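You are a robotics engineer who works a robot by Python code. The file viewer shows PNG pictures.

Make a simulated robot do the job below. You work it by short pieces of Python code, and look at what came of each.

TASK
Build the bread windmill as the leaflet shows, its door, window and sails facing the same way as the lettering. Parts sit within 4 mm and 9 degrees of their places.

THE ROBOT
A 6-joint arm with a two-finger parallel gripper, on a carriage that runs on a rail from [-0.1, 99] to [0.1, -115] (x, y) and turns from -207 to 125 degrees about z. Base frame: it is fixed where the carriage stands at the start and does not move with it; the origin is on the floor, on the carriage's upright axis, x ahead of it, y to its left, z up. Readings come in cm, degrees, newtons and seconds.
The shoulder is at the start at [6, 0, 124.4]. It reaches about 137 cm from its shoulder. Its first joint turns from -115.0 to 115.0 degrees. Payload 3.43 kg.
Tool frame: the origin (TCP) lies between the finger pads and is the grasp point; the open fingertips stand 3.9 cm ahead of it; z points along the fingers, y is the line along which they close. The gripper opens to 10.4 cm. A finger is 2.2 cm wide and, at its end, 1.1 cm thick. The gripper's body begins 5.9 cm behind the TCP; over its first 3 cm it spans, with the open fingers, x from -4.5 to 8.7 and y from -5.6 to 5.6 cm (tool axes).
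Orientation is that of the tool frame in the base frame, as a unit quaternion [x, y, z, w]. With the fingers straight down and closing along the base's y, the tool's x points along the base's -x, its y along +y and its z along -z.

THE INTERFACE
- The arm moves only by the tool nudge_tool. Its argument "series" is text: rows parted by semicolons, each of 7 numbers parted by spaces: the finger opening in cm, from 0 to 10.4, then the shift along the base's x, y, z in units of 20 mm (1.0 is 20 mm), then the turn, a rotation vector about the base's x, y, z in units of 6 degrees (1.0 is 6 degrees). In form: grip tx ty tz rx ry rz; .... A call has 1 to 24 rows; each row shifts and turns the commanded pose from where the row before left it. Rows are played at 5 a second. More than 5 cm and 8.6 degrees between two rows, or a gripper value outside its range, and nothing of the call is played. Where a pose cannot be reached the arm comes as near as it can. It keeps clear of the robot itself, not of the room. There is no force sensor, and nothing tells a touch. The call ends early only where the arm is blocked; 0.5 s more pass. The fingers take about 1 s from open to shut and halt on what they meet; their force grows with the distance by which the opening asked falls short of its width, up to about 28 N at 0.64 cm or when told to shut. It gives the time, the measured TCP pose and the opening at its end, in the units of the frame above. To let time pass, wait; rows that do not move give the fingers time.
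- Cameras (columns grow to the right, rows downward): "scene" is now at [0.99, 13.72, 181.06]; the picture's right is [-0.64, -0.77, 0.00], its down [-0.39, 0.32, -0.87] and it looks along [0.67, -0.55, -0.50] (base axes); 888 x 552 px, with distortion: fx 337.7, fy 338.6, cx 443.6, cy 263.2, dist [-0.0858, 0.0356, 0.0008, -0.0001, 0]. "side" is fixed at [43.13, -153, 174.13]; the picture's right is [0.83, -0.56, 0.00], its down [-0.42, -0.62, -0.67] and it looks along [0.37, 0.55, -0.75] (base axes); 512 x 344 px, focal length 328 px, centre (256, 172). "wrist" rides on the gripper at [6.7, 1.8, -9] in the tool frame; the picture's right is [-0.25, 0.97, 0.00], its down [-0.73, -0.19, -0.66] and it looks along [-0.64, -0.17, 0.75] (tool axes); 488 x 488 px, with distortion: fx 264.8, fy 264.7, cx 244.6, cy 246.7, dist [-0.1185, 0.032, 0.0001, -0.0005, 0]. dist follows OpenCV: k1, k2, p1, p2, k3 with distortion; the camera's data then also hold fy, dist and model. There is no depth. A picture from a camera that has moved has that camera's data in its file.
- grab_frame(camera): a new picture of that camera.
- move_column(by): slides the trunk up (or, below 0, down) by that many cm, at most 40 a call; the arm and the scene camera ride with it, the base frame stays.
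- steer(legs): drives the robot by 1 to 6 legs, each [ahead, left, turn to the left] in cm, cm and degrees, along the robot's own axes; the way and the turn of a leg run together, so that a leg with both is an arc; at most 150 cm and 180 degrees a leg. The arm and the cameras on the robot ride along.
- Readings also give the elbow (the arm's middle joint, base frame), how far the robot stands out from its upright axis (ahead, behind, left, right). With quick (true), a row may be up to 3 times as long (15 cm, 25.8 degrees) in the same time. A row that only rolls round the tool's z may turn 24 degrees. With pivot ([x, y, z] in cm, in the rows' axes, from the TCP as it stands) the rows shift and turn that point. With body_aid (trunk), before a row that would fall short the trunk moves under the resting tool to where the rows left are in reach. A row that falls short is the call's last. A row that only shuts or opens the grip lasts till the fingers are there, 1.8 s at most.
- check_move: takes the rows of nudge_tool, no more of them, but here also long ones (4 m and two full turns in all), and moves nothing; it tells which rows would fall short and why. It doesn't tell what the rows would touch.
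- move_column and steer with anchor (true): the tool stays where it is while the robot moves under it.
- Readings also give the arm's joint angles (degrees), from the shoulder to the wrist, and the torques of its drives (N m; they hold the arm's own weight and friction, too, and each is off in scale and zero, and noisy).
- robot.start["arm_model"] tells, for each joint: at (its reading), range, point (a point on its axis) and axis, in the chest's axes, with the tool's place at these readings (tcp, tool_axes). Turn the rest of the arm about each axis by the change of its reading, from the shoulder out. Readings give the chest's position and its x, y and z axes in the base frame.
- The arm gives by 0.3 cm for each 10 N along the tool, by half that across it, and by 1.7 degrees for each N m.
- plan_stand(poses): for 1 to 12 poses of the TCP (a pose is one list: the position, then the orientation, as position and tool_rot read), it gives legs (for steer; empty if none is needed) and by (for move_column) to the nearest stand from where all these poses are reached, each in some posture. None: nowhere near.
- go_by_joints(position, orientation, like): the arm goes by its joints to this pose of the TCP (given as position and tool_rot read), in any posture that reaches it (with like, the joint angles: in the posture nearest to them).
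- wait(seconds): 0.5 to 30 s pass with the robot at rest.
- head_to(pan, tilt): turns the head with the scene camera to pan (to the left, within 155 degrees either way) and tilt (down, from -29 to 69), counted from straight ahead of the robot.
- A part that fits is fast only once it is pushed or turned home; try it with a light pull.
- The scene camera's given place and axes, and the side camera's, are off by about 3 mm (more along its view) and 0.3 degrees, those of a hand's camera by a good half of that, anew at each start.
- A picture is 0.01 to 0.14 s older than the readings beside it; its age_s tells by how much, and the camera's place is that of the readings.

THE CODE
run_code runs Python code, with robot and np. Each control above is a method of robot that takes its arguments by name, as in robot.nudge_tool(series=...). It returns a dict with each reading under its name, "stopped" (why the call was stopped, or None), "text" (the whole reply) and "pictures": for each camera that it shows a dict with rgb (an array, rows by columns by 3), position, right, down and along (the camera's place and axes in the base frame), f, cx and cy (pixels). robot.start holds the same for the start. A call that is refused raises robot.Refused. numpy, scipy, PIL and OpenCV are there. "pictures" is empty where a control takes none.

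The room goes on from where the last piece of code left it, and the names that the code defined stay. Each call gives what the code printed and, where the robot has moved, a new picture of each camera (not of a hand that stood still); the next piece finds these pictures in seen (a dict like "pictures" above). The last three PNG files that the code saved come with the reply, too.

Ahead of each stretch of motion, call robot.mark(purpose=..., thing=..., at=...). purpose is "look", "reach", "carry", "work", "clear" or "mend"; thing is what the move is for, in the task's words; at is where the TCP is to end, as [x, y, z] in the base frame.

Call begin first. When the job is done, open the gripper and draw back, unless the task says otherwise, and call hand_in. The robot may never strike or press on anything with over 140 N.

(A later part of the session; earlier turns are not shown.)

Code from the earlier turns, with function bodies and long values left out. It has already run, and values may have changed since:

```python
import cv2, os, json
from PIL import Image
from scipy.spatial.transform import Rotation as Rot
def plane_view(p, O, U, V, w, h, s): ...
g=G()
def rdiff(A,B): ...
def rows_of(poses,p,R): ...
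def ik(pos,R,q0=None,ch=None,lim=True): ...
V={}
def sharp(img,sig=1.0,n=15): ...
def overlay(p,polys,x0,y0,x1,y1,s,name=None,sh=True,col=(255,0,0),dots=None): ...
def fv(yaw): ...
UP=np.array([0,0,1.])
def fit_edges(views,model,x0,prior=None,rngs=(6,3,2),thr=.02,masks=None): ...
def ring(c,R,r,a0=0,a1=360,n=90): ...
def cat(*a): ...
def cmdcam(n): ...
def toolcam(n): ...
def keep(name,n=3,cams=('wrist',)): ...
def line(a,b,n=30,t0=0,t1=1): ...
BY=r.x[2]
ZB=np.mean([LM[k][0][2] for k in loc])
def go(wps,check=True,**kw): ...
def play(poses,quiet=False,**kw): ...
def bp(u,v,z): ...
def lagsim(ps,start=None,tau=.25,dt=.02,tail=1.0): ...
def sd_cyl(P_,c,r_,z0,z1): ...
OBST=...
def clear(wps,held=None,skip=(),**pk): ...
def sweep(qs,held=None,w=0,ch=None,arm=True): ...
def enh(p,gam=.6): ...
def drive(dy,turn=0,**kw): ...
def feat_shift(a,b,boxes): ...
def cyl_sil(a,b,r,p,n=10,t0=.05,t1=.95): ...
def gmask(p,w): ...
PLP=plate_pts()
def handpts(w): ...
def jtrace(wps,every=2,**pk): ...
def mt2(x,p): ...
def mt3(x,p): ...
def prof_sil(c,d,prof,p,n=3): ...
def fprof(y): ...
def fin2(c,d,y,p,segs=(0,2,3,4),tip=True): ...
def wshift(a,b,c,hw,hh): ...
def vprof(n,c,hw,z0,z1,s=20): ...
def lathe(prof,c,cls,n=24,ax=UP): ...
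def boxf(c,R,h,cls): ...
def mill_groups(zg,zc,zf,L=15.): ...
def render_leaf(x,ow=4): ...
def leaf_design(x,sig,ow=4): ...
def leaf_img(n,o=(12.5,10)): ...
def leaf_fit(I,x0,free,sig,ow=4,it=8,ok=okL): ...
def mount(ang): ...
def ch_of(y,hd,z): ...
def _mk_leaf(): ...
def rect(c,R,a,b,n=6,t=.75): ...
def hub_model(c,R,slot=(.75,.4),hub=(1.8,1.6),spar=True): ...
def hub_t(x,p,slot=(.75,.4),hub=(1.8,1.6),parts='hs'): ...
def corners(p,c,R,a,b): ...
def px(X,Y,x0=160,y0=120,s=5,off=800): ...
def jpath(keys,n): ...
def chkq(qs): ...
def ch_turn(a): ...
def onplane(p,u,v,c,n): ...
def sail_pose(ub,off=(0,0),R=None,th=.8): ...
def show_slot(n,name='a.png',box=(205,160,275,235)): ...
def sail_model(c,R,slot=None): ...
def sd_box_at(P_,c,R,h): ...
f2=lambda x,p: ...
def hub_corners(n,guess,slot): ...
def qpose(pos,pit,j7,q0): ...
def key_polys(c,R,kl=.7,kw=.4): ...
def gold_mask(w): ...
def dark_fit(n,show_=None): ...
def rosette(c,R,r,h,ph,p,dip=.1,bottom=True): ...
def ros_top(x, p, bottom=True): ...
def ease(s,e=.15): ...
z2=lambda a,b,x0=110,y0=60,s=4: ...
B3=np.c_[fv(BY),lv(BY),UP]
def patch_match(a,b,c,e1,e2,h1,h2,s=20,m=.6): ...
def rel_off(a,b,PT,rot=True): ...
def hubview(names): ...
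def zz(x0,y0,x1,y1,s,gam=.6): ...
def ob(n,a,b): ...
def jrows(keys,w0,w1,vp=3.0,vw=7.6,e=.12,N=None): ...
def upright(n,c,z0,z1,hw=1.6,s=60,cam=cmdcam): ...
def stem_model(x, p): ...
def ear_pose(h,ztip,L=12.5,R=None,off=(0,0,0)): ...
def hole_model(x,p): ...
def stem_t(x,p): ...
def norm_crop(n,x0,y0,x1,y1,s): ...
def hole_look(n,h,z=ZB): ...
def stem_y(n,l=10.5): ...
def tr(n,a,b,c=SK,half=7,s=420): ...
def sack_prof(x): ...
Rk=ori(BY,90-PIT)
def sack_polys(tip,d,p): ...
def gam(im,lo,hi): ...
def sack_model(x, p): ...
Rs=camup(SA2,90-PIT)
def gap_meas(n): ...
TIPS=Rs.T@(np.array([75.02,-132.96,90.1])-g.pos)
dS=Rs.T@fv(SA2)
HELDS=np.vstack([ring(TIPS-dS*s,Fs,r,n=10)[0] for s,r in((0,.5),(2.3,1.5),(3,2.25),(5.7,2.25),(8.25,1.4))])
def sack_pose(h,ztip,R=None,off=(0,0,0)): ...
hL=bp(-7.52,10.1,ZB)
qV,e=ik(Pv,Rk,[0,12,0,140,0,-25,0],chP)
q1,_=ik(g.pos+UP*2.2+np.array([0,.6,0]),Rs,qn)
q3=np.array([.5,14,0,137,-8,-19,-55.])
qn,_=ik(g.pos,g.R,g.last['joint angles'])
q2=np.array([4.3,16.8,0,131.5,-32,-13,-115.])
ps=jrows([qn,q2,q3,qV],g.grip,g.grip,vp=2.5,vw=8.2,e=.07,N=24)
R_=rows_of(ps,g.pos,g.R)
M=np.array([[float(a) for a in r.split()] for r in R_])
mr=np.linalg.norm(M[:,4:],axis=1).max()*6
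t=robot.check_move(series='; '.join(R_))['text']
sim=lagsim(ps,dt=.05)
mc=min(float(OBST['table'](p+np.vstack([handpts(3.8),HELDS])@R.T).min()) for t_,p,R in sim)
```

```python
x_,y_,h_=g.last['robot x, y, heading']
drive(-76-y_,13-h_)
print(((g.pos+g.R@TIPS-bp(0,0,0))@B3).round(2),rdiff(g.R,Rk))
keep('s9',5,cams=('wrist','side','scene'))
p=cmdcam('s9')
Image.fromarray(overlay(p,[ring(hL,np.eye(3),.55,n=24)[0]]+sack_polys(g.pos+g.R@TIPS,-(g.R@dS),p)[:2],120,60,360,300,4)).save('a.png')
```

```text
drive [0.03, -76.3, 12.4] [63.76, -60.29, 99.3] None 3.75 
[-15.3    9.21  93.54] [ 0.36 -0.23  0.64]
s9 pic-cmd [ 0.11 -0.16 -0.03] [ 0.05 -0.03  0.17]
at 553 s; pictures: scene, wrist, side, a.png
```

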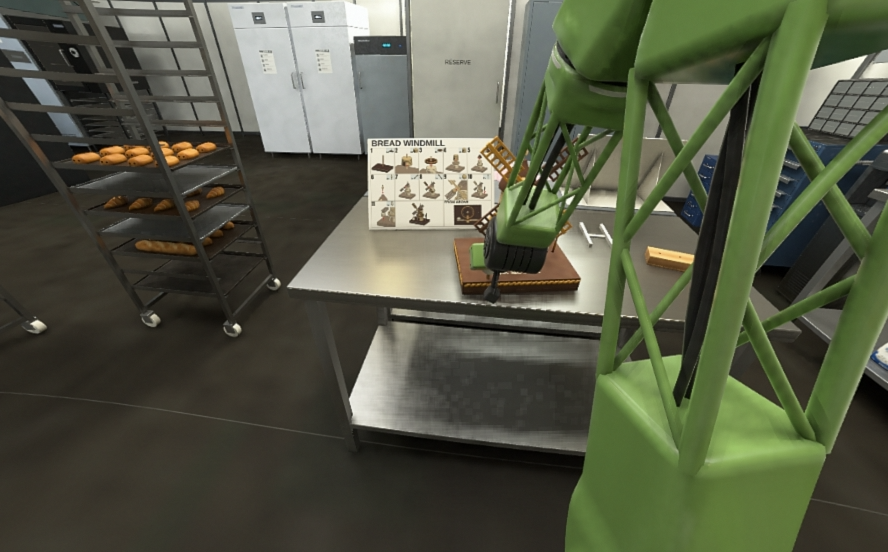

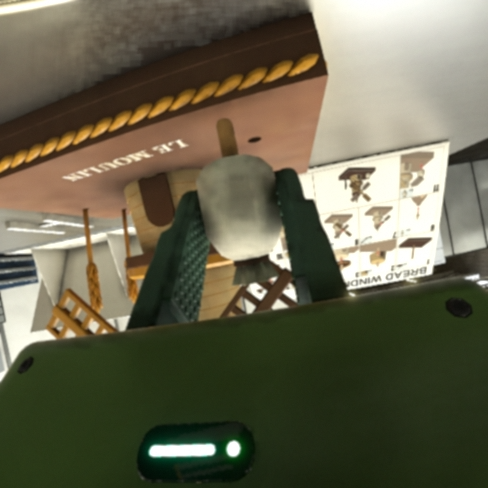

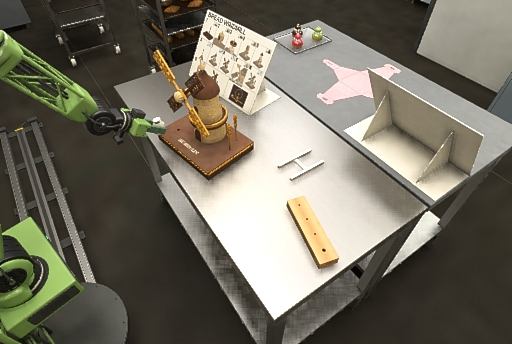

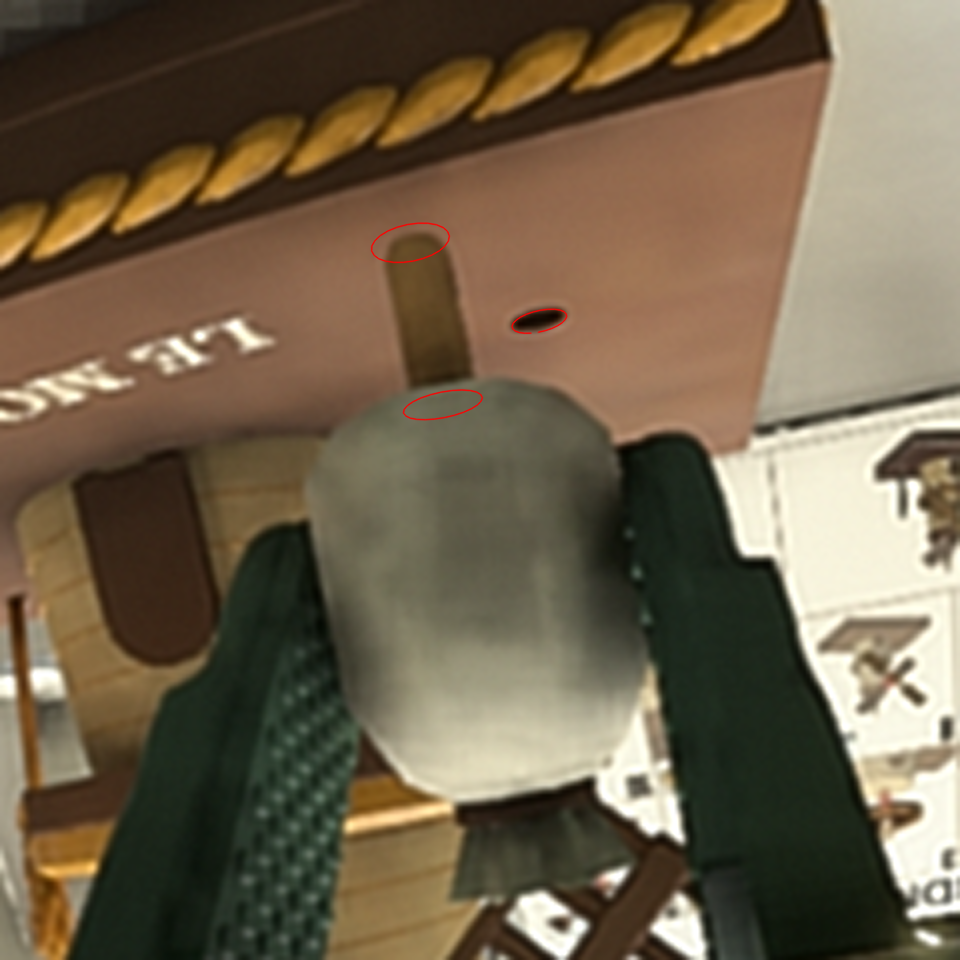

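```python
def peg_t(x,p):
    a=np.array([TIPS[0],x[0],TIPS[2]]);return cyl_sil(a-dS*.5,a-dS*1.9,x[1],p,n=8,t0=0,t1=1)
for n in('s6','s7','s8','s9'):
    x,sd,ne,md=fit_edges([toolcam(n)],peg_t,[.03,.42],prior=[.2,.1],rngs=(3,2));print(n,x.round(3).tolist(),ne,round(md,2))
p=cmdcam('s9')
def hole_model(x,p): return ring(np.array([x[0],x[1],ZB]),np.eye(3),x[2],n=24)
x,sd,ne,md=fit_edges([p],hole_model,[hL[0],hL[1],.55],prior=[.3,.3,.1],rngs=(3,2));print(((np.array([x[0],x[1],ZB])-bp(0,0,0))@B3).round(2),x[2],ne)
ims=[]
for n in('s7','s9'):
    tc=toolcam(n);s=90;ey_=np.array([0,1.,0])
    im=plane_view(tc,TIPS+dS*.8-ey_*2.5,ey_,-dS,5,10,s).copy()
    for t in range(0,10): cv2.line(im,(0,int((t+.8)*s)),(450,int((t+.8)*s)),(0,120,255),1);cv2.putText(im,str(t),(2,int((t+.8)*s)-2),0,.5,(255,0,0),1)
    cv2.line(im,(225,0),(225,900),(255,0,0),1);ims.append(im)
Image.fromarray(np.hstack(ims)).save('a.png')
wps=[(sack_pose(hL-fv(BY)*5.0,ZB+.45),Rk,None,1.1),(sack_pose(hL-fv(BY)*1.,ZB+.4),Rk,None,1.1),(sack_pose(hL,ZB+.4),Rk,None,.6)]
clear(wps,held=HELDS);clear(wps+[(sack_pose(hL,ZB-2.3),Rk,5.2)])
```

```text
s6 [-0.011, 0.413] 15 0.07
s7 [0.019, 0.444] 16 0.03
s8 [0.01, 0.418] 16 0.07
s9 [0.022, 0.427] 16 0.06
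[-7.62 10.1  91.9 ] 0.5467415272223664 24
11 rows; clearance {'table': (4.4, 2.1), 'base': (0.4, 2.1), 't1': (3.86, 3.2), 't2': (5.36, 3.1), 'gallery': (3.12, 3.0), 'dsail': (0.37, 1.6)}
12 rows; clearance {'table': (4.72, 3.3), 'base': (0.72, 3.4), 't1': (3.14, 3.2), 't2': (5.87, 2.0), 'gallery': (3.64, 2.0), 'dsail': (1.95, 1.9)}
at 553 s; pictures: a.png
```

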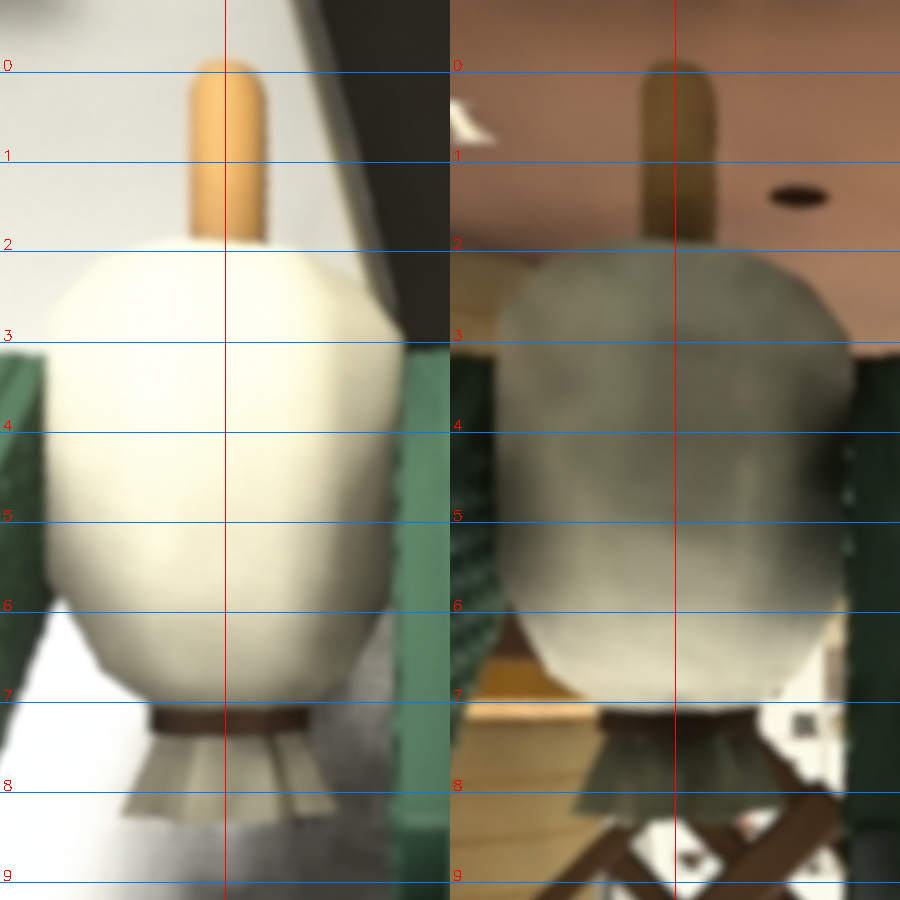

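```python
TIPS=np.array([TIPS[0],.02,TIPS[2]])-dS*.04
hL=bp(-7.56,10.1,ZB)
wps=[(sack_pose(hL-fv(BY)*5.2,ZB+.45),Rk,None,1.1),(sack_pose(hL-fv(BY)*1.,ZB+.38),Rk,None,1.0),(sack_pose(hL,ZB+.38),Rk,None,.5)]
go(wps,sm=1.5)
keep('s10',6,cams=('wrist','side'))
def peg_look(n,h,z=ZB):
    p=cmdcam(n);P0,R0=V[n]['cmd'];tip=P0+R0@TIPS
    x0,y0=198,95
    rg=V[n]['rgb'][y0:y0+60,x0:x0+55].astype(float);rg=np.clip((rg-[15,10,0])*[1.7,2.,2.2],0,255).astype(np.uint8)
    return np.hstack([cv2.resize(rg,None,fx=11,fy=11,interpolation=cv2.INTER_CUBIC),overlay(p,[ring(np.array([h[0],h[1],z]),np.eye(3),.55,n=32)[0],ring(tip,np.eye(3),.33,n=32)[0]],x0,y0,x0+55,y0+60,11)])
Image.fromarray(peg_look('s10',hL)).save('a.png')
Image.fromarray(cv2.resize(enh(V['s10'],.7)['rgb'] if isinstance(enh(V['s10'],.7),dict) else enh(V['s10'],.7),None,fx=2,fy=2,interpolation=cv2.INTER_CUBIC)[100:700]).save('b.png')
```

```text
t 556.2 pos [71.25, -58.06, 97.8] err [ 0.07 -0.   -0.19] rot err [ 0.1  -0.14 -0.18] grip 3.75 J [-3.3, 16.6, 0.0, 133.8, 10.0, -20.8, -6.3] stopped None
s10 pic-cmd [ 0.09 -0.27  0.03] [ 0.17 -0.14  0.02]
at 556 s; pictures: scene, wrist, side, a.png, b.png
```

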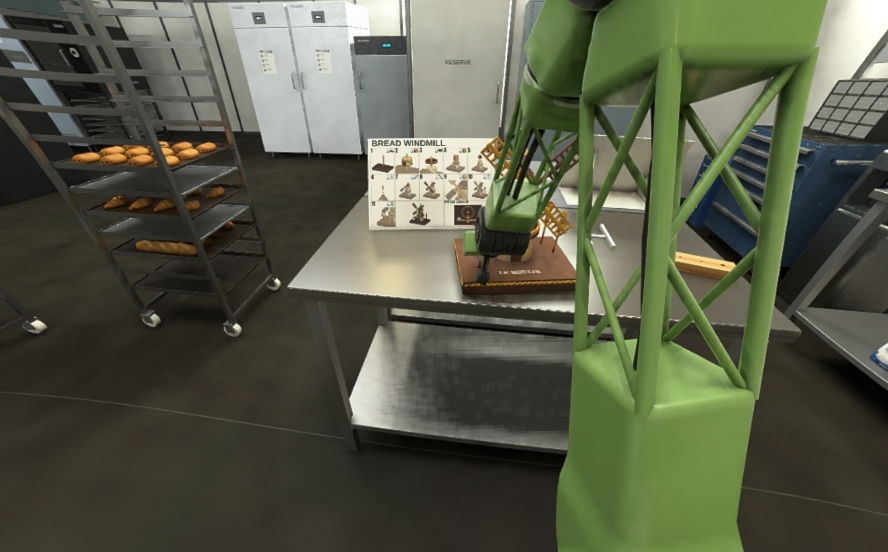

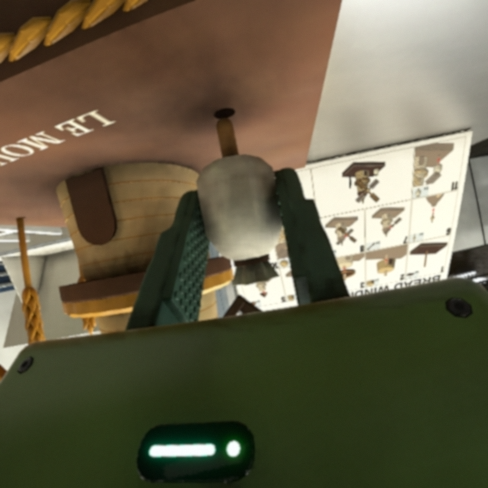

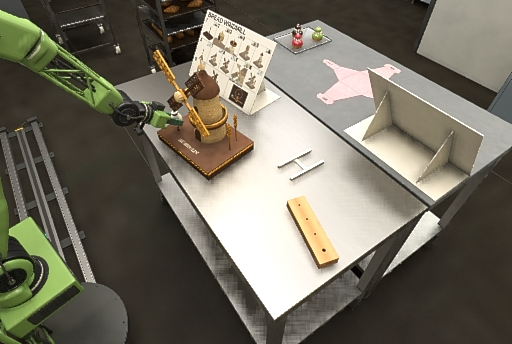

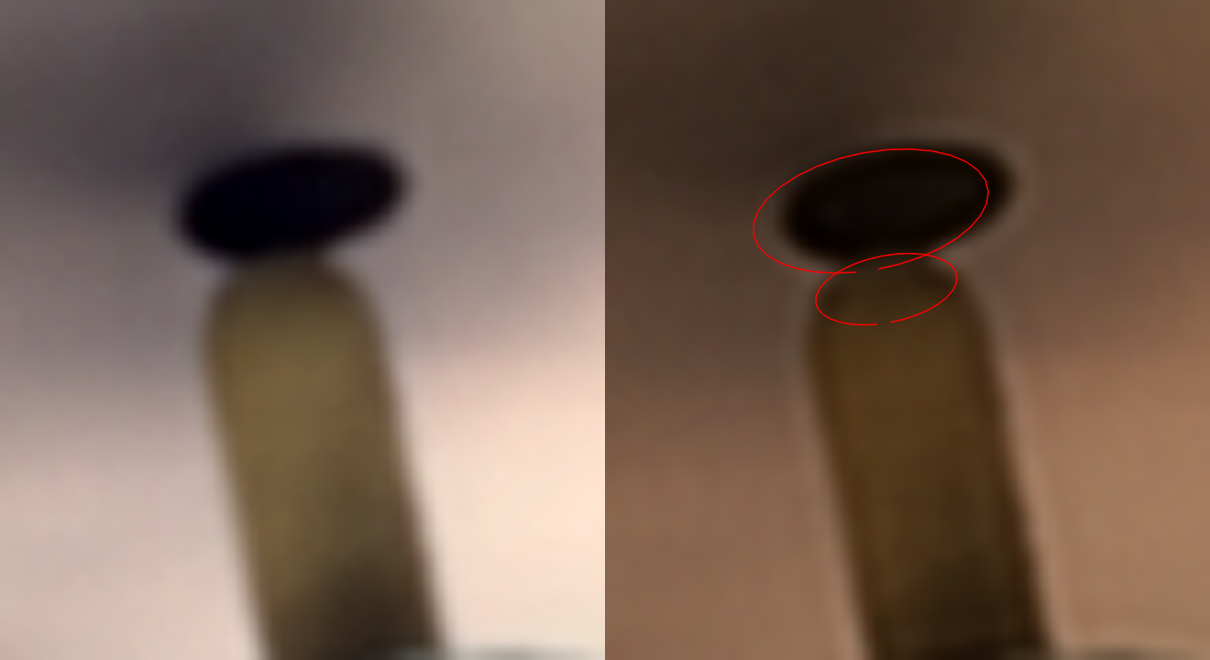

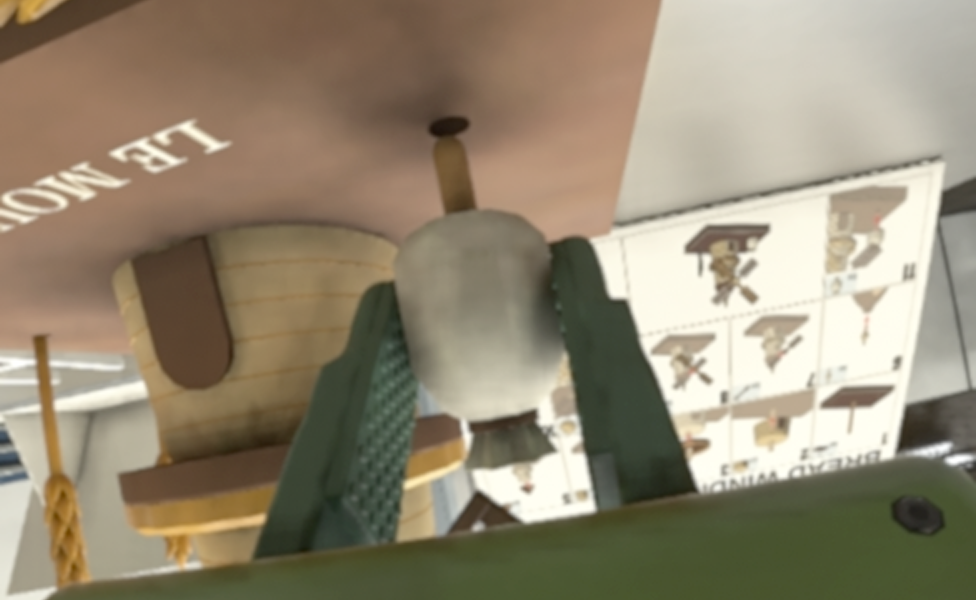

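```python
PL_=(PLP[0]-bp(0,0,0))@B3;print(PL_.min(0).round(2),PL_.max(0).round(2),len(PL_))
u0,u1,v0,v1=PL_[:,0].min(),PL_[:,0].max(),PL_[:,1].min(),PL_[:,1].max()
def plate_m(x,p):
    o=B3@x[:3];Rr=Rot.from_rotvec(B3@np.radians(x[3:6])).as_matrix();c=hL
    T=lambda P_:(P_-c)@Rr.T+c+o
    L=cat(line(bp(u0,v1-.5,ZB),bp(u0,-12,ZB),50),line(bp(u0+.5,v1,ZB),bp(u1-.5,v1,ZB),40),line(bp(u1,v1-.5,ZB),bp(u1,10,ZB),8),line(bp(u1,-8,ZB),bp(u1,v0+.5,ZB),10),ring(hL,np.eye(3),.55,n=24))
    return T(L[0]),L[1]@Rr.T
for n in('s9','s10'):
    p=cmdcam(n)
    x,sd,ne,md=fit_edges([p],plate_m,[0,0,0,0,0,0],prior=[.3,.3,.3,.2,.2,.2],rngs=(4,2,2),masks=[gmask(None,3.75)]);print(n,x.round(2),sd.round(2),ne,round(md,2))
Image.fromarray(overlay(p,[q[None] for q in plate_m(x,p)[0]],0,0,400,260,3)).save('a.png')
```

```text
[-13.5 -15.   91.9] [ 7.5 15.  91.9] 78
s9 [-0.33  0.02  0.11  0.13 -0.09 -0.04] [0.06 0.01 0.02 0.1  0.15 0.08] 69 0.05
s10 [-0.19  0.15  0.1   0.02  0.19  0.1 ] [0.03 0.01 0.02 0.19 0.14 0.07] 52 0.06
at 556 s; pictures: a.png
```

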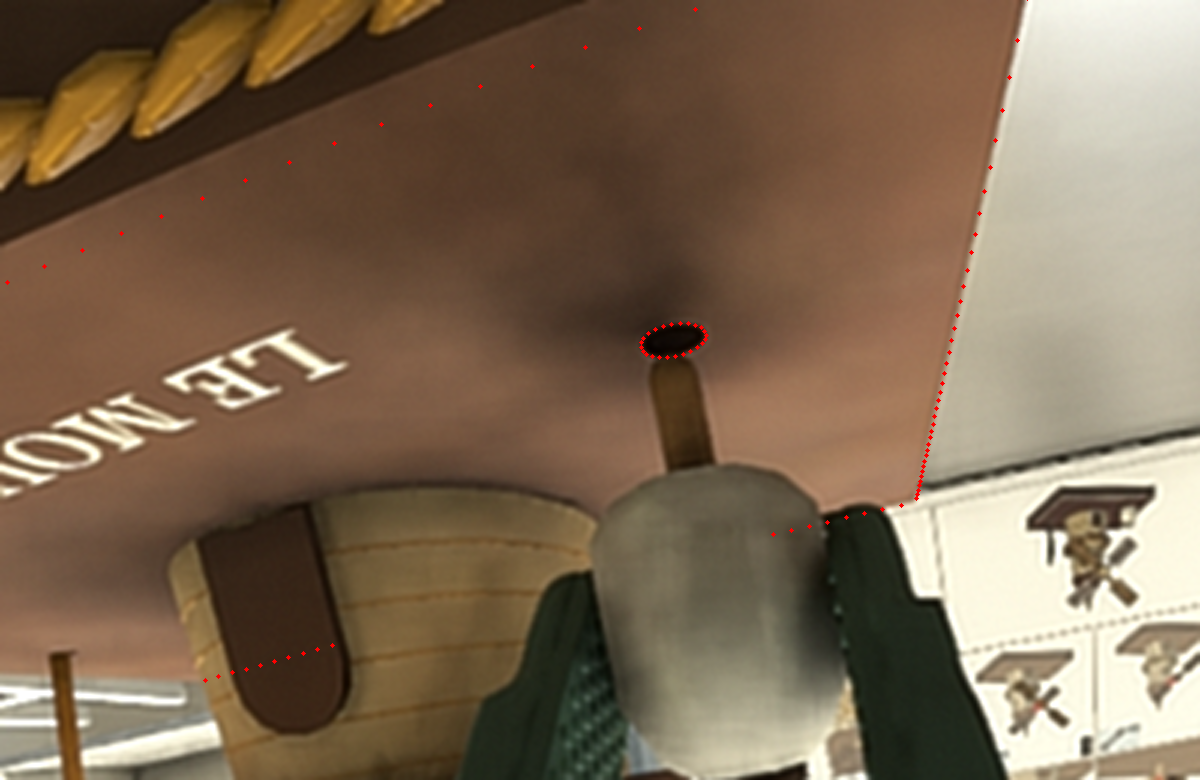

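```python
hN=bp(-7.5,10,ZB)
def plate_m(x,p):
    o=B3@x[:3];Rr=Rot.from_rotvec(B3@np.radians(x[3:6])).as_matrix();c=hN;u0=x[6];u1=7.5;v1=15;v0=-15
    T=lambda P_:(P_-c)@Rr.T+c+o
    L=cat(line(bp(u0,v1-.5,ZB),bp(u0,-12,ZB),70),line(bp(u0+.5,v1,ZB),bp(u1-.5,v1,ZB),40),line(bp(u1,v1-.5,ZB),bp(u1,13,ZB),4),line(bp(u1,-8,ZB),bp(u1,v0+.5,ZB),10),ring(hN,np.eye(3),x[7],n=24))
    return T(L[0]),L[1]@Rr.T
for n in('s9','s10'):
  for pu in(.3,.005):
    p=cmdcam(n)
    x,sd,ne,md=fit_edges([p],plate_m,[0,.1,0,0,0,0,-14.5,.55],prior=[.3,.3,.3,.2,.2,.2,pu,.05],rngs=(4,2,2),masks=[gmask(None,3.75)]);print(n,x.round(2),sd.round(2),ne,round(md,2))
tipc=g.pos+g.R@TIPS;print('tip rel hole (u,v,z)',((tipc-(hN+B3@x[:3]))@B3).round(2))
Image.fromarray(overlay(p,[q[None] for q in plate_m(x,p)[0]],0,0,400,260,3)).save('a.png')
```

```text
s9 [ -0.03   0.09  -0.03  -0.03  -0.2   -0.06 -14.76   0.55] [0.06 0.01 0.02 0.05 0.14 0.07 0.04 0.01] 109 0.09
s9 [ -0.04   0.09  -0.03  -0.02  -0.21  -0.06 -14.76   0.55] [0.06 0.01 0.02 0.05 0.13 0.07 0.04 0.01] 109 0.08
s10 [  0.01   0.22  -0.04  -0.01  -0.07  -0.   -14.41   0.55] [0.03 0.01 0.01 0.19 0.11 0.06 0.02 0.01] 57 0.06
s10 [  0.03   0.22  -0.04  -0.01   0.57   0.28 -14.5    0.56] [0.03 0.01 0.01 0.15 0.14 0.07 0.01 0.01] 57 0.06
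tip rel hole (u,v,z) [-0.09 -0.12  0.42]
at 556 s; pictures: a.png
```

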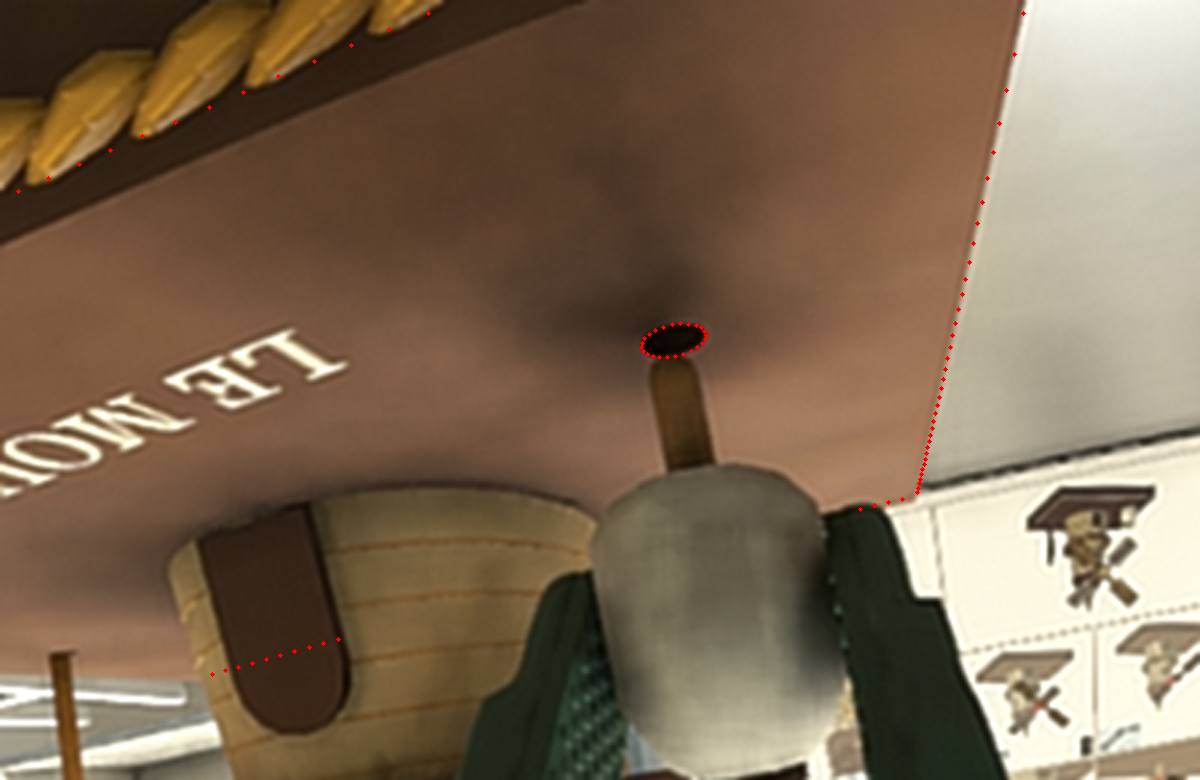

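```python
hL2=bp(-7.5,10.22,ZB)
go([(sack_pose(hL2,ZB+.25),Rk,None,.1),(sack_pose(hL2,ZB-.55),Rk,None,.2)],sm=.5)
keep('s11',6,cams=('wrist',))
Image.fromarray(peg_look('s11',hL2)).save('a.png')
print(feat_shift('s10','s11',[(205,160,270,200),(236,250,272,272)]))
Image.fromarray(np.hstack([cv2.resize(V[n]['rgb'][100:310,165:325],None,fx=4,fy=4,interpolation=cv2.INTER_CUBIC) for n in('s10','s11')])).save('b.png')
```

```text
t 558.1 pos [71.28, -58.06, 97.04] err [ 0.06 -0.13 -0.02] rot err [ 0.1  -0.14 -0.18] grip 3.75 J [-3.5, 17.4, 0.0, 134.3, 9.9, -22.0, -5.9] stopped None
s11 pic-cmd [ 0.07 -0.2  -0.1 ] [ 0.27 -0.17  0.03]
[array([0.54, 0.62]), array([-0.1 ,  0.09])]
at 558 s; pictures: scene, wrist, side, a.png, b.png
```

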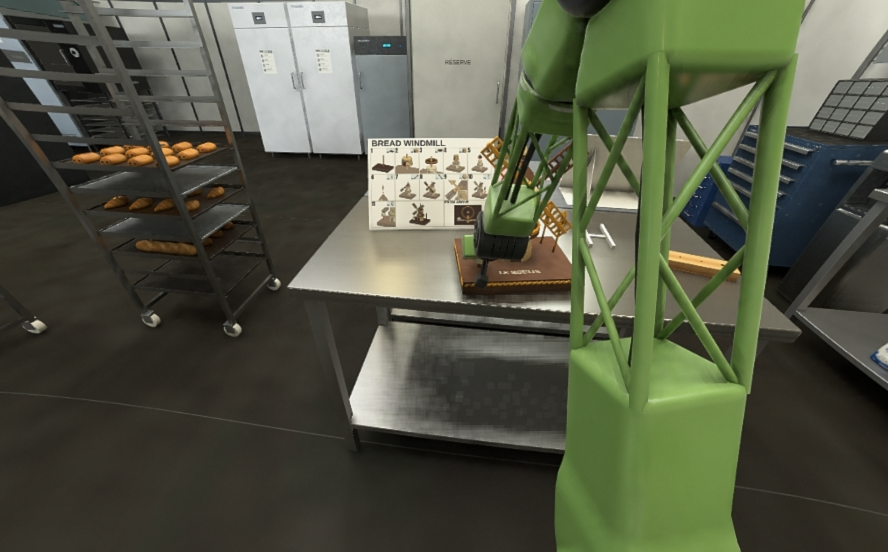

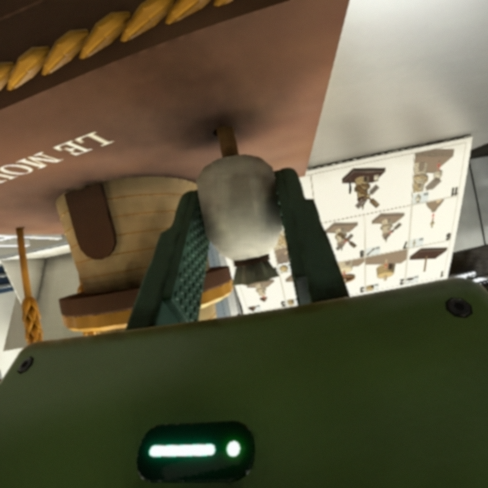

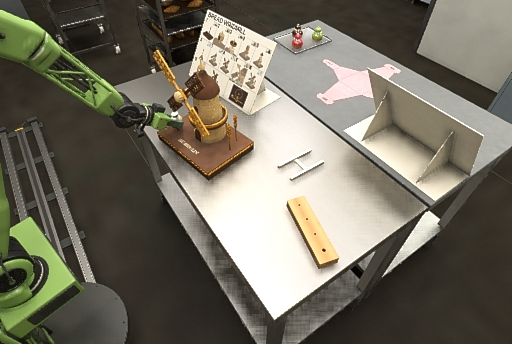

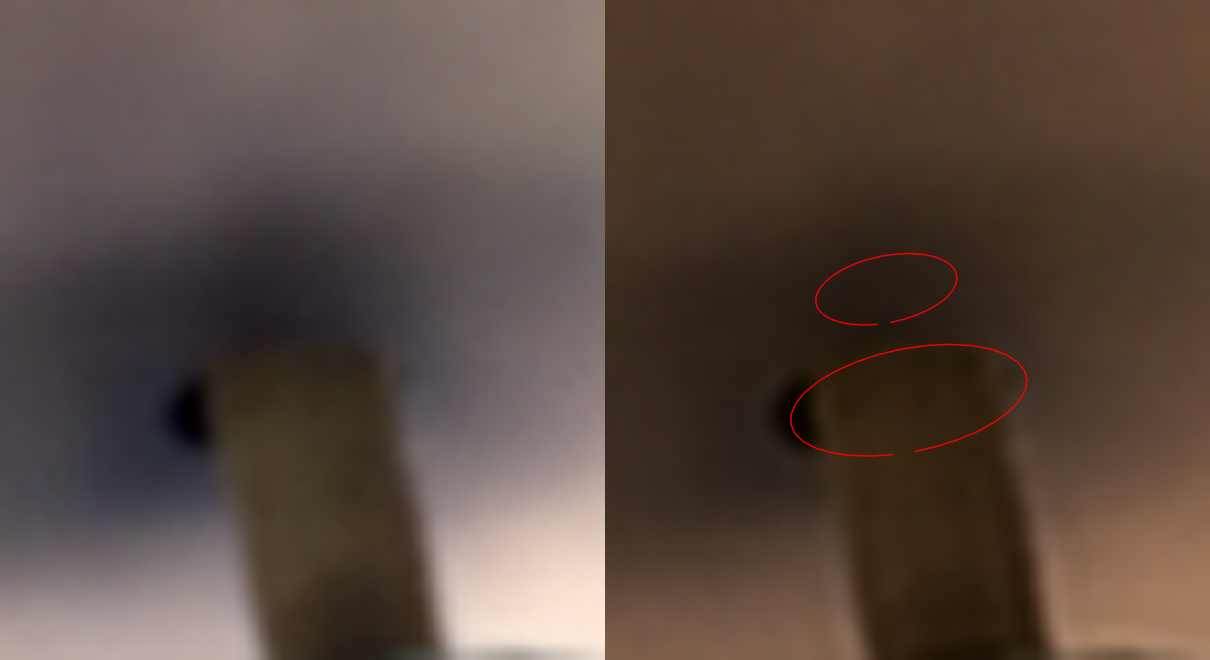

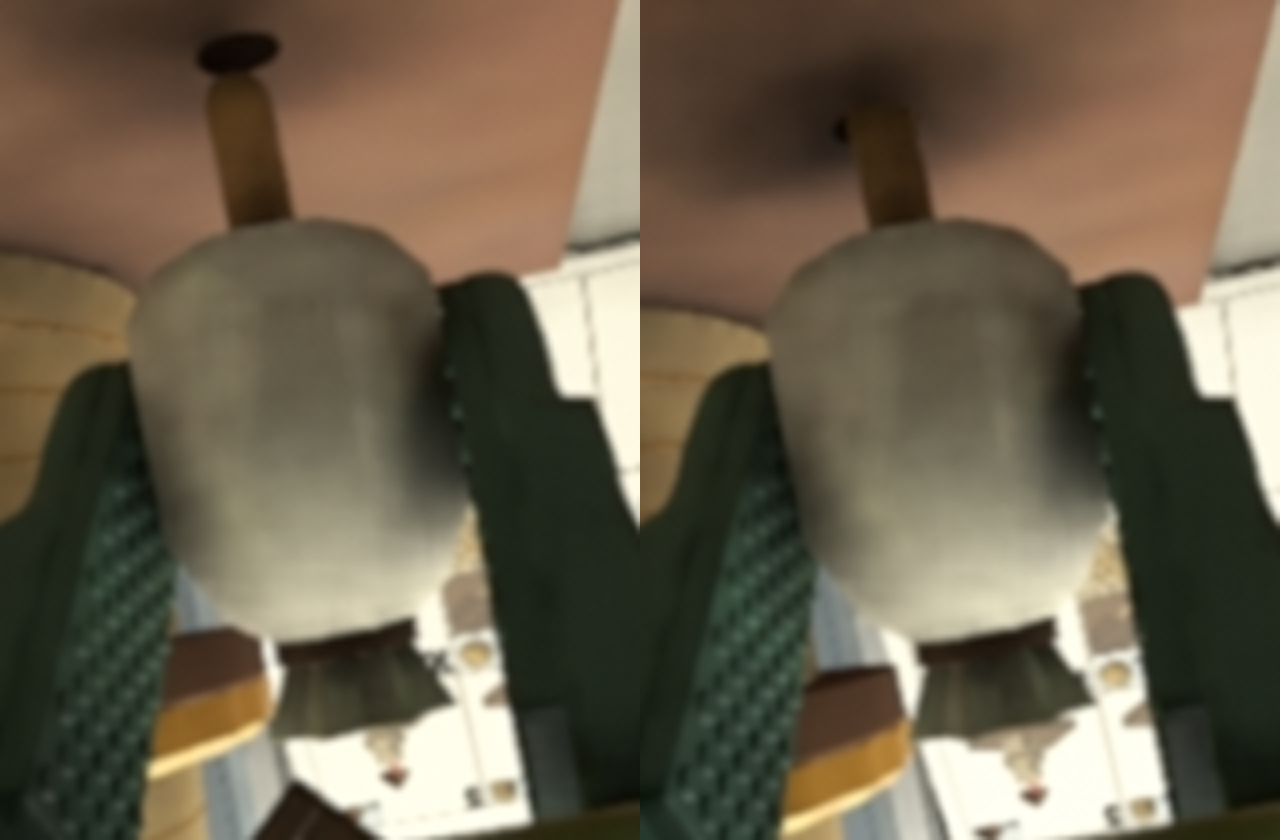

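```python
hL3=bp(-7.48,10.14,ZB)
go([(sack_pose(hL3,ZB-.8),Rk,None,.2),(sack_pose(hL3,ZB-1.9),Rk,None,.35),(sack_pose(hL3,ZB-2.3),Rk,None,.15)],sm=1)
keep('s12',6,cams=('wrist','side'))
print(feat_shift('s11','s12',[(205,160,270,200),(236,250,272,272)]))
p=cmdcam('s12')
Image.fromarray(np.hstack([cv2.resize(V[n]['rgb'][100:310,165:325],None,fx=4,fy=4,interpolation=cv2.INTER_CUBIC) for n in('s11','s12')])).save('b.png')
x,sd,ne,md=fit_edges([p],lambda x,p:tuple(a[70:110] for a in plate_m(x,p)),[0,.15,0,0,0,0,-14.1,.55],prior=[.05,.05,.3,.2,.2,.2,.01,.01],rngs=(4,2,2),masks=[gmask(None,3.75)]);print(x.round(2),ne)
```

```text
t 560.2 pos [71.06, -58.16, 95.4] err [-0.19 -0.16  0.09] rot err [ 0.1  -0.14 -0.18] grip 3.75 J [-3.4, 18.8, 0.0, 135.2, 8.8, -24.4, -4.8] stopped None
s12 pic-cmd [ 0.12 -0.18  0.03] [ 0.31 -0.12 -0.01]
[array([3.7 , 3.62]), array([ 0.04, -0.01])]
[ -0.     0.15  -0.11  -0.     0.04  -0.06 -14.1    0.55] 33
at 560 s; pictures: scene, wrist, side, b.png
```

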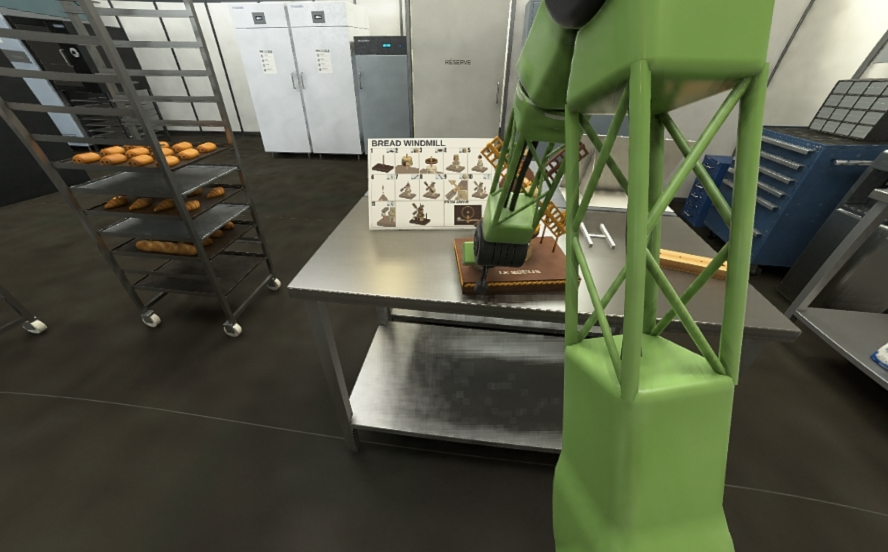

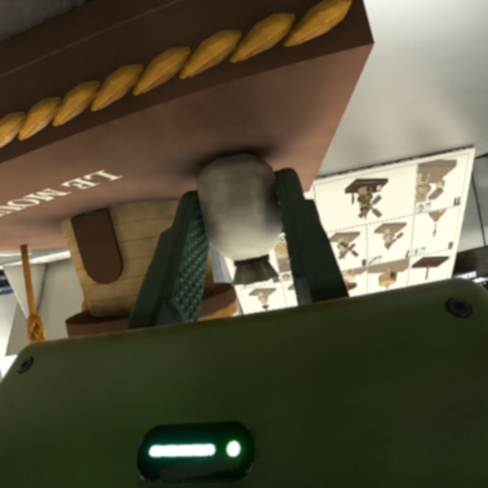

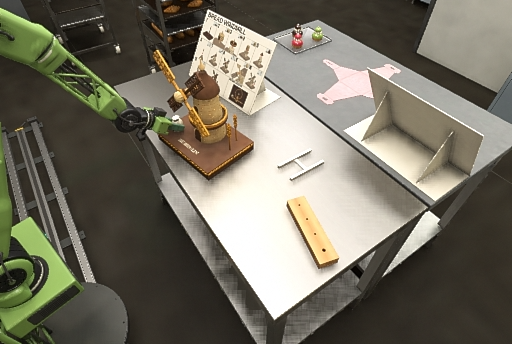

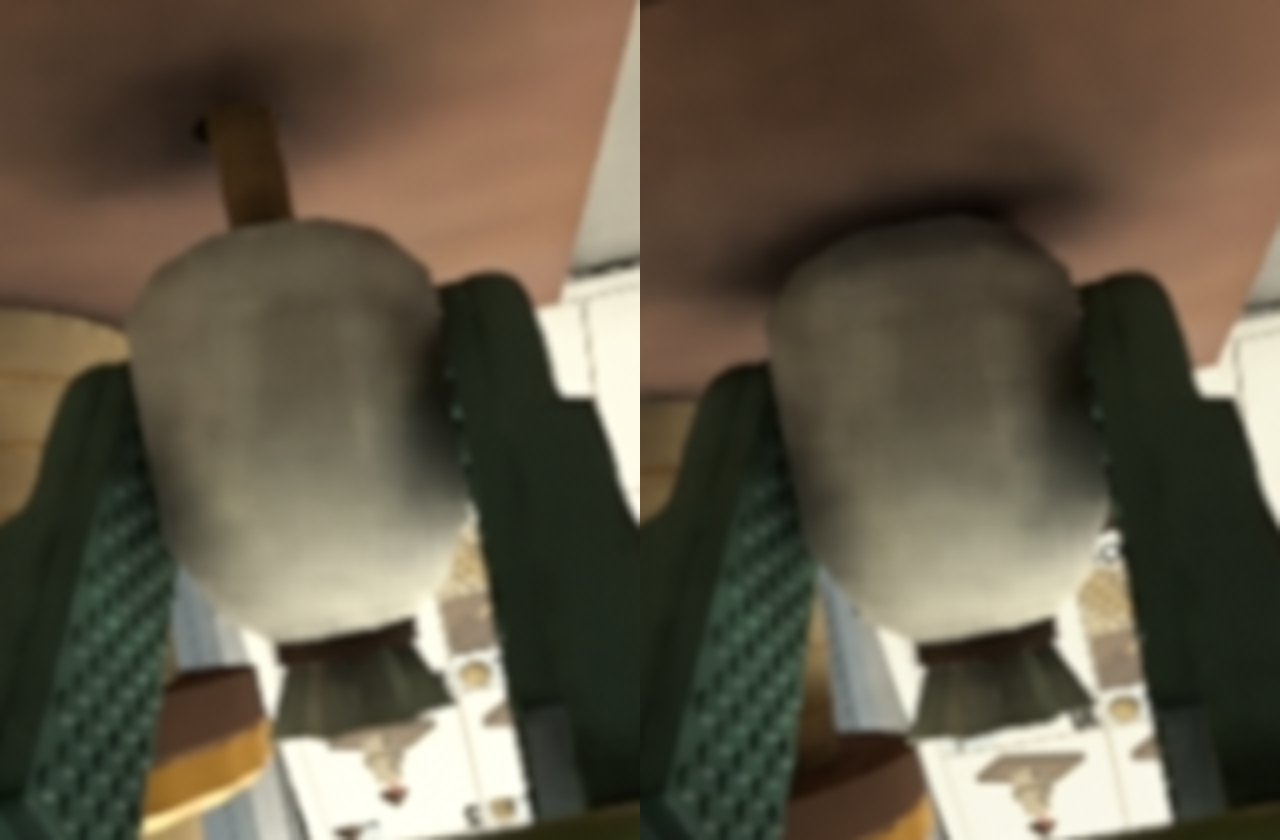

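```python
robot.mark(purpose='work',thing='sack',at=[float(x) for x in sack_pose(hL3,ZB-2.42).round(1)])
play([(sack_pose(hL3,ZB-2.37),Rk,g.grip),(sack_pose(hL3,ZB-2.44),Rk,g.grip)])
keep('s13',4,cams=('wrist',))
robot.mark(purpose='clear',thing='sack',at=[float(x) for x in (g.pos-fv(BY)*11+UP*6).round(1)])
play([(g.pos.copy(),Rk,w) for w in (4.3,4.9,5.5,5.5)])
keep('s14',6,cams=('wrist','side'))
print(feat_shift('s12','s13',[(236,250,272,272),(330,160,400,230)]),feat_shift('s13','s14',[(236,250,272,272),(330,160,400,230)]))
Image.fromarray(np.hstack([cv2.resize(V[n]['rgb'][120:310,165:325],None,fx=3,fy=3,interpolation=cv2.INTER_CUBIC) for n in('s12','s13','s14')])).save('b.png')
```

```text
t 560.8 pos [71.36, -58.05, 95.19] err [ 0.11 -0.05  0.02] rot err [ 0.1  -0.14 -0.18] grip 3.75 J [-3.4, 18.9, 0.0, 135.3, 8.7, -24.6, -4.8] stopped None
s13 pic-cmd [ 0.02 -0.26 -0.  ] [ 0.26 -0.2   0.05]
t 562.4 pos [71.37, -58.05, 95.16] err [ 0.12 -0.05 -0.01] rot err [ 0.1  -0.14 -0.18] grip 5.53 J [-3.4, 18.9, 0.0, 135.3, 8.7, -24.6, -4.8] stopped None
s14 pic-cmd [ 0.03 -0.26 -0.04] [ 0.26 -0.19  0.05]
[array([-0.04, -0.  ]), array([0.16, 0.74])] [array([ 2.75, -1.88]), array([ 1.64, -1.84])]
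at 562 s; pictures: scene, wrist, side, b.png
```

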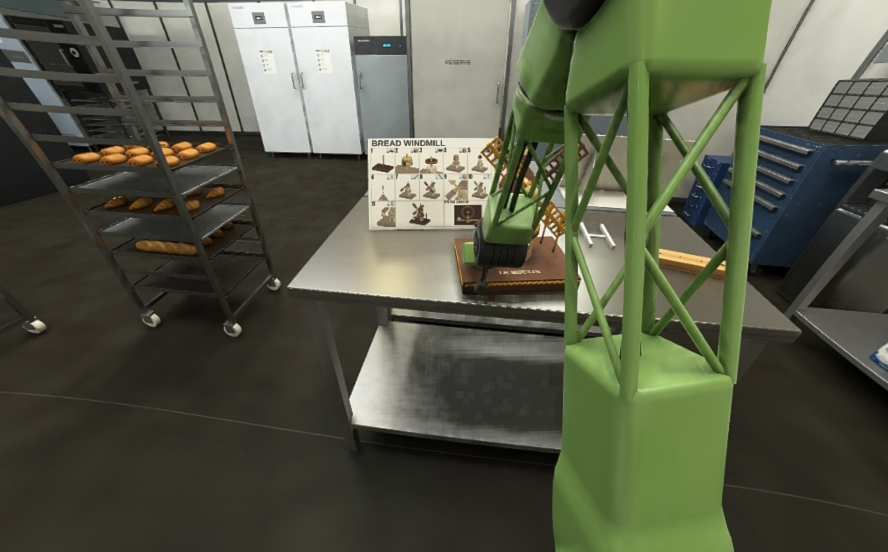

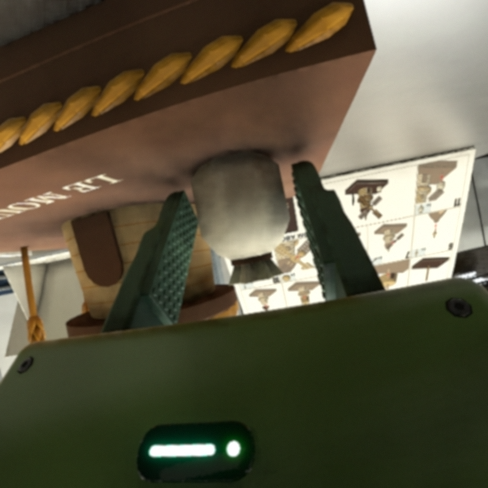

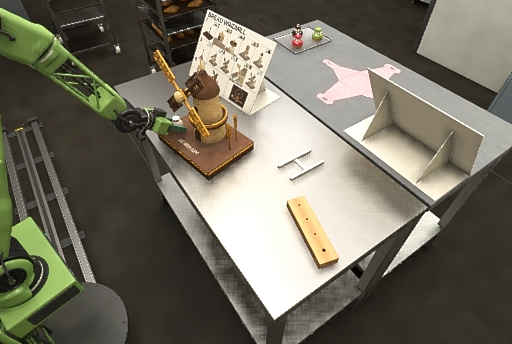

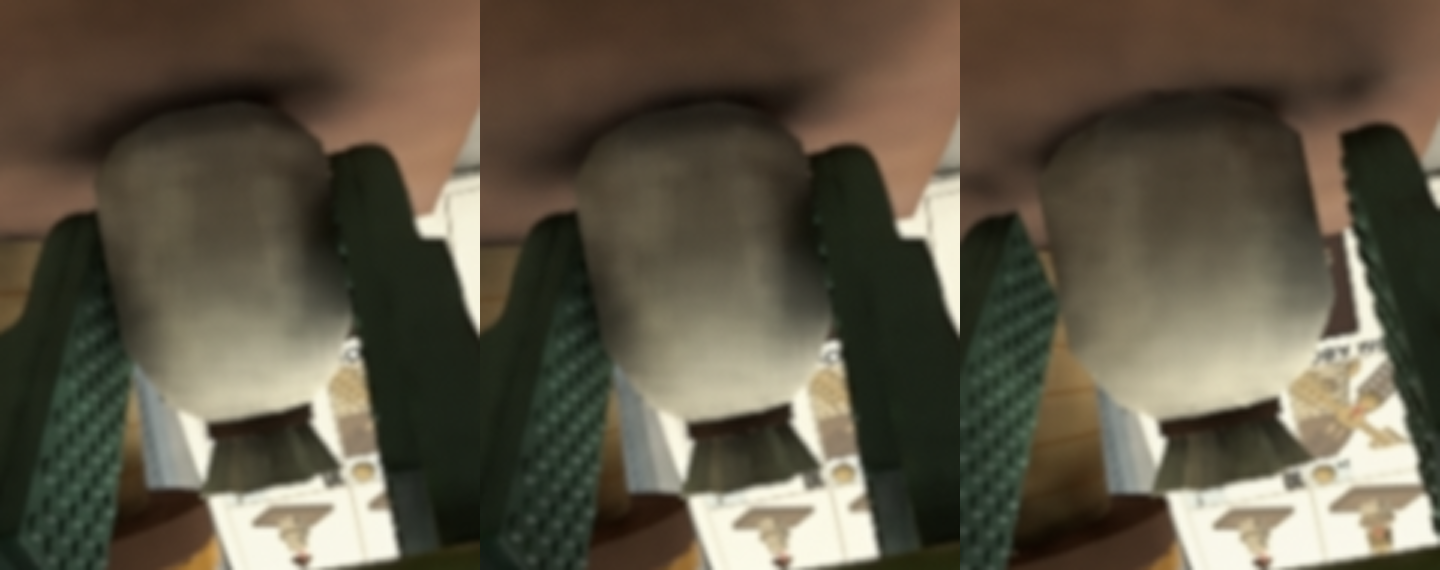

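```python
OBST['sack']=lambda P_:sd_cyl(P_,hL3[:2],2.25,91.9,97.9)
Pe=bp(-26,2,116.5)
wps=[(g.pos-Rk[:,2]*1.2,Rk,5.8,.8),(g.pos-Rk[:,2]*7,Rk,7,2.2),(Pe,Rk,10.4,3.2)]
m=clear(wps,sm=2.5);qq=jtrace(wps,sm=2.5,every=3);_=sweep(qq,None,8)
robot.mark(purpose='clear',thing='sack',at=[float(x) for x in Pe.round(1)])
if m>.2:
    go(wps,sm=2.5)
    keep('t1',8,cams=('wrist','side','scene'))
    Image.fromarray(cv2.resize(sharp(V['t1']['rgb'],1,10)[::-1,::-1][150:],None,fx=2.6,fy=2.6,interpolation=cv2.INTER_CUBIC)).save('a.png')
    Image.fromarray(cv2.resize(V['t1_side']['rgb'][30:190,135:275],None,fx=6,fy=6,interpolation=cv2.INTER_CUBIC)).save('b.png')
```

```text
14 rows; clearance {'table': (4.5, 0.0), 'base': (0.49, 0.0), 't1': (2.97, 0.0), 'gallery': (4.27, 1.0), 'dsail': (1.94, 0.0), 'sack': (0.49, 0.1)}
0 [ 71.1 -58.   95.3] [ -3.  19. 135.   9. -24.  -5.] 
3 [ 68.5 -58.5  97.5] [ -4.  15. 137.  11. -23.  -6.] 
6 [ 64.  -61.1 103. ] [ -2.   7. 139.  10. -16.  -7.] 
9 [ 59.8 -65.3 110.1] [  2.  -2. 137.  -7.  -6.   7.] 
12 [ 56.2 -68.9 116. ] [   7.   -8.  135. -128.   -6.  124.] 
13 [ 55.9 -69.2 116.5] [   8.   -9.  135. -132.   -6.  128.] 
{'table': (4.3, 0), 'base': (0.3, 0), 'post': (6.7, 0), 't1': (1.9, 0), 't2': (6.1, 1), 'cap': (8.3, 9), 'gallery': (3.9, 1), 'dsail': (2.1, 0), 'gsail': (7.3, 8), 'button': (7.2, 9), 'sack': (1.7, 1)}
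Traceback (most recent call last):
  File "code351", line 7, in <module>
    go(wps,sm=2.5)
    ~~^^^^^^^^^^^^
  File "code47", line 8, in go
    if 'every row is in reach' not in t: raise RuntimeError(t)
                                         ^^^^^^^^^^^^^^^^^^^^^
RuntimeError: would fall short: row 13, 14 (row 13: the arm would meet the robot's body; short by 0.7 cm and 0.0 degrees; the last pose is in reach with the trunk moved by 5.0 cm; with body_aid the robot looks for a place from which the rows are in reach)
at 562 s; pictures: scene, wrist, side
```

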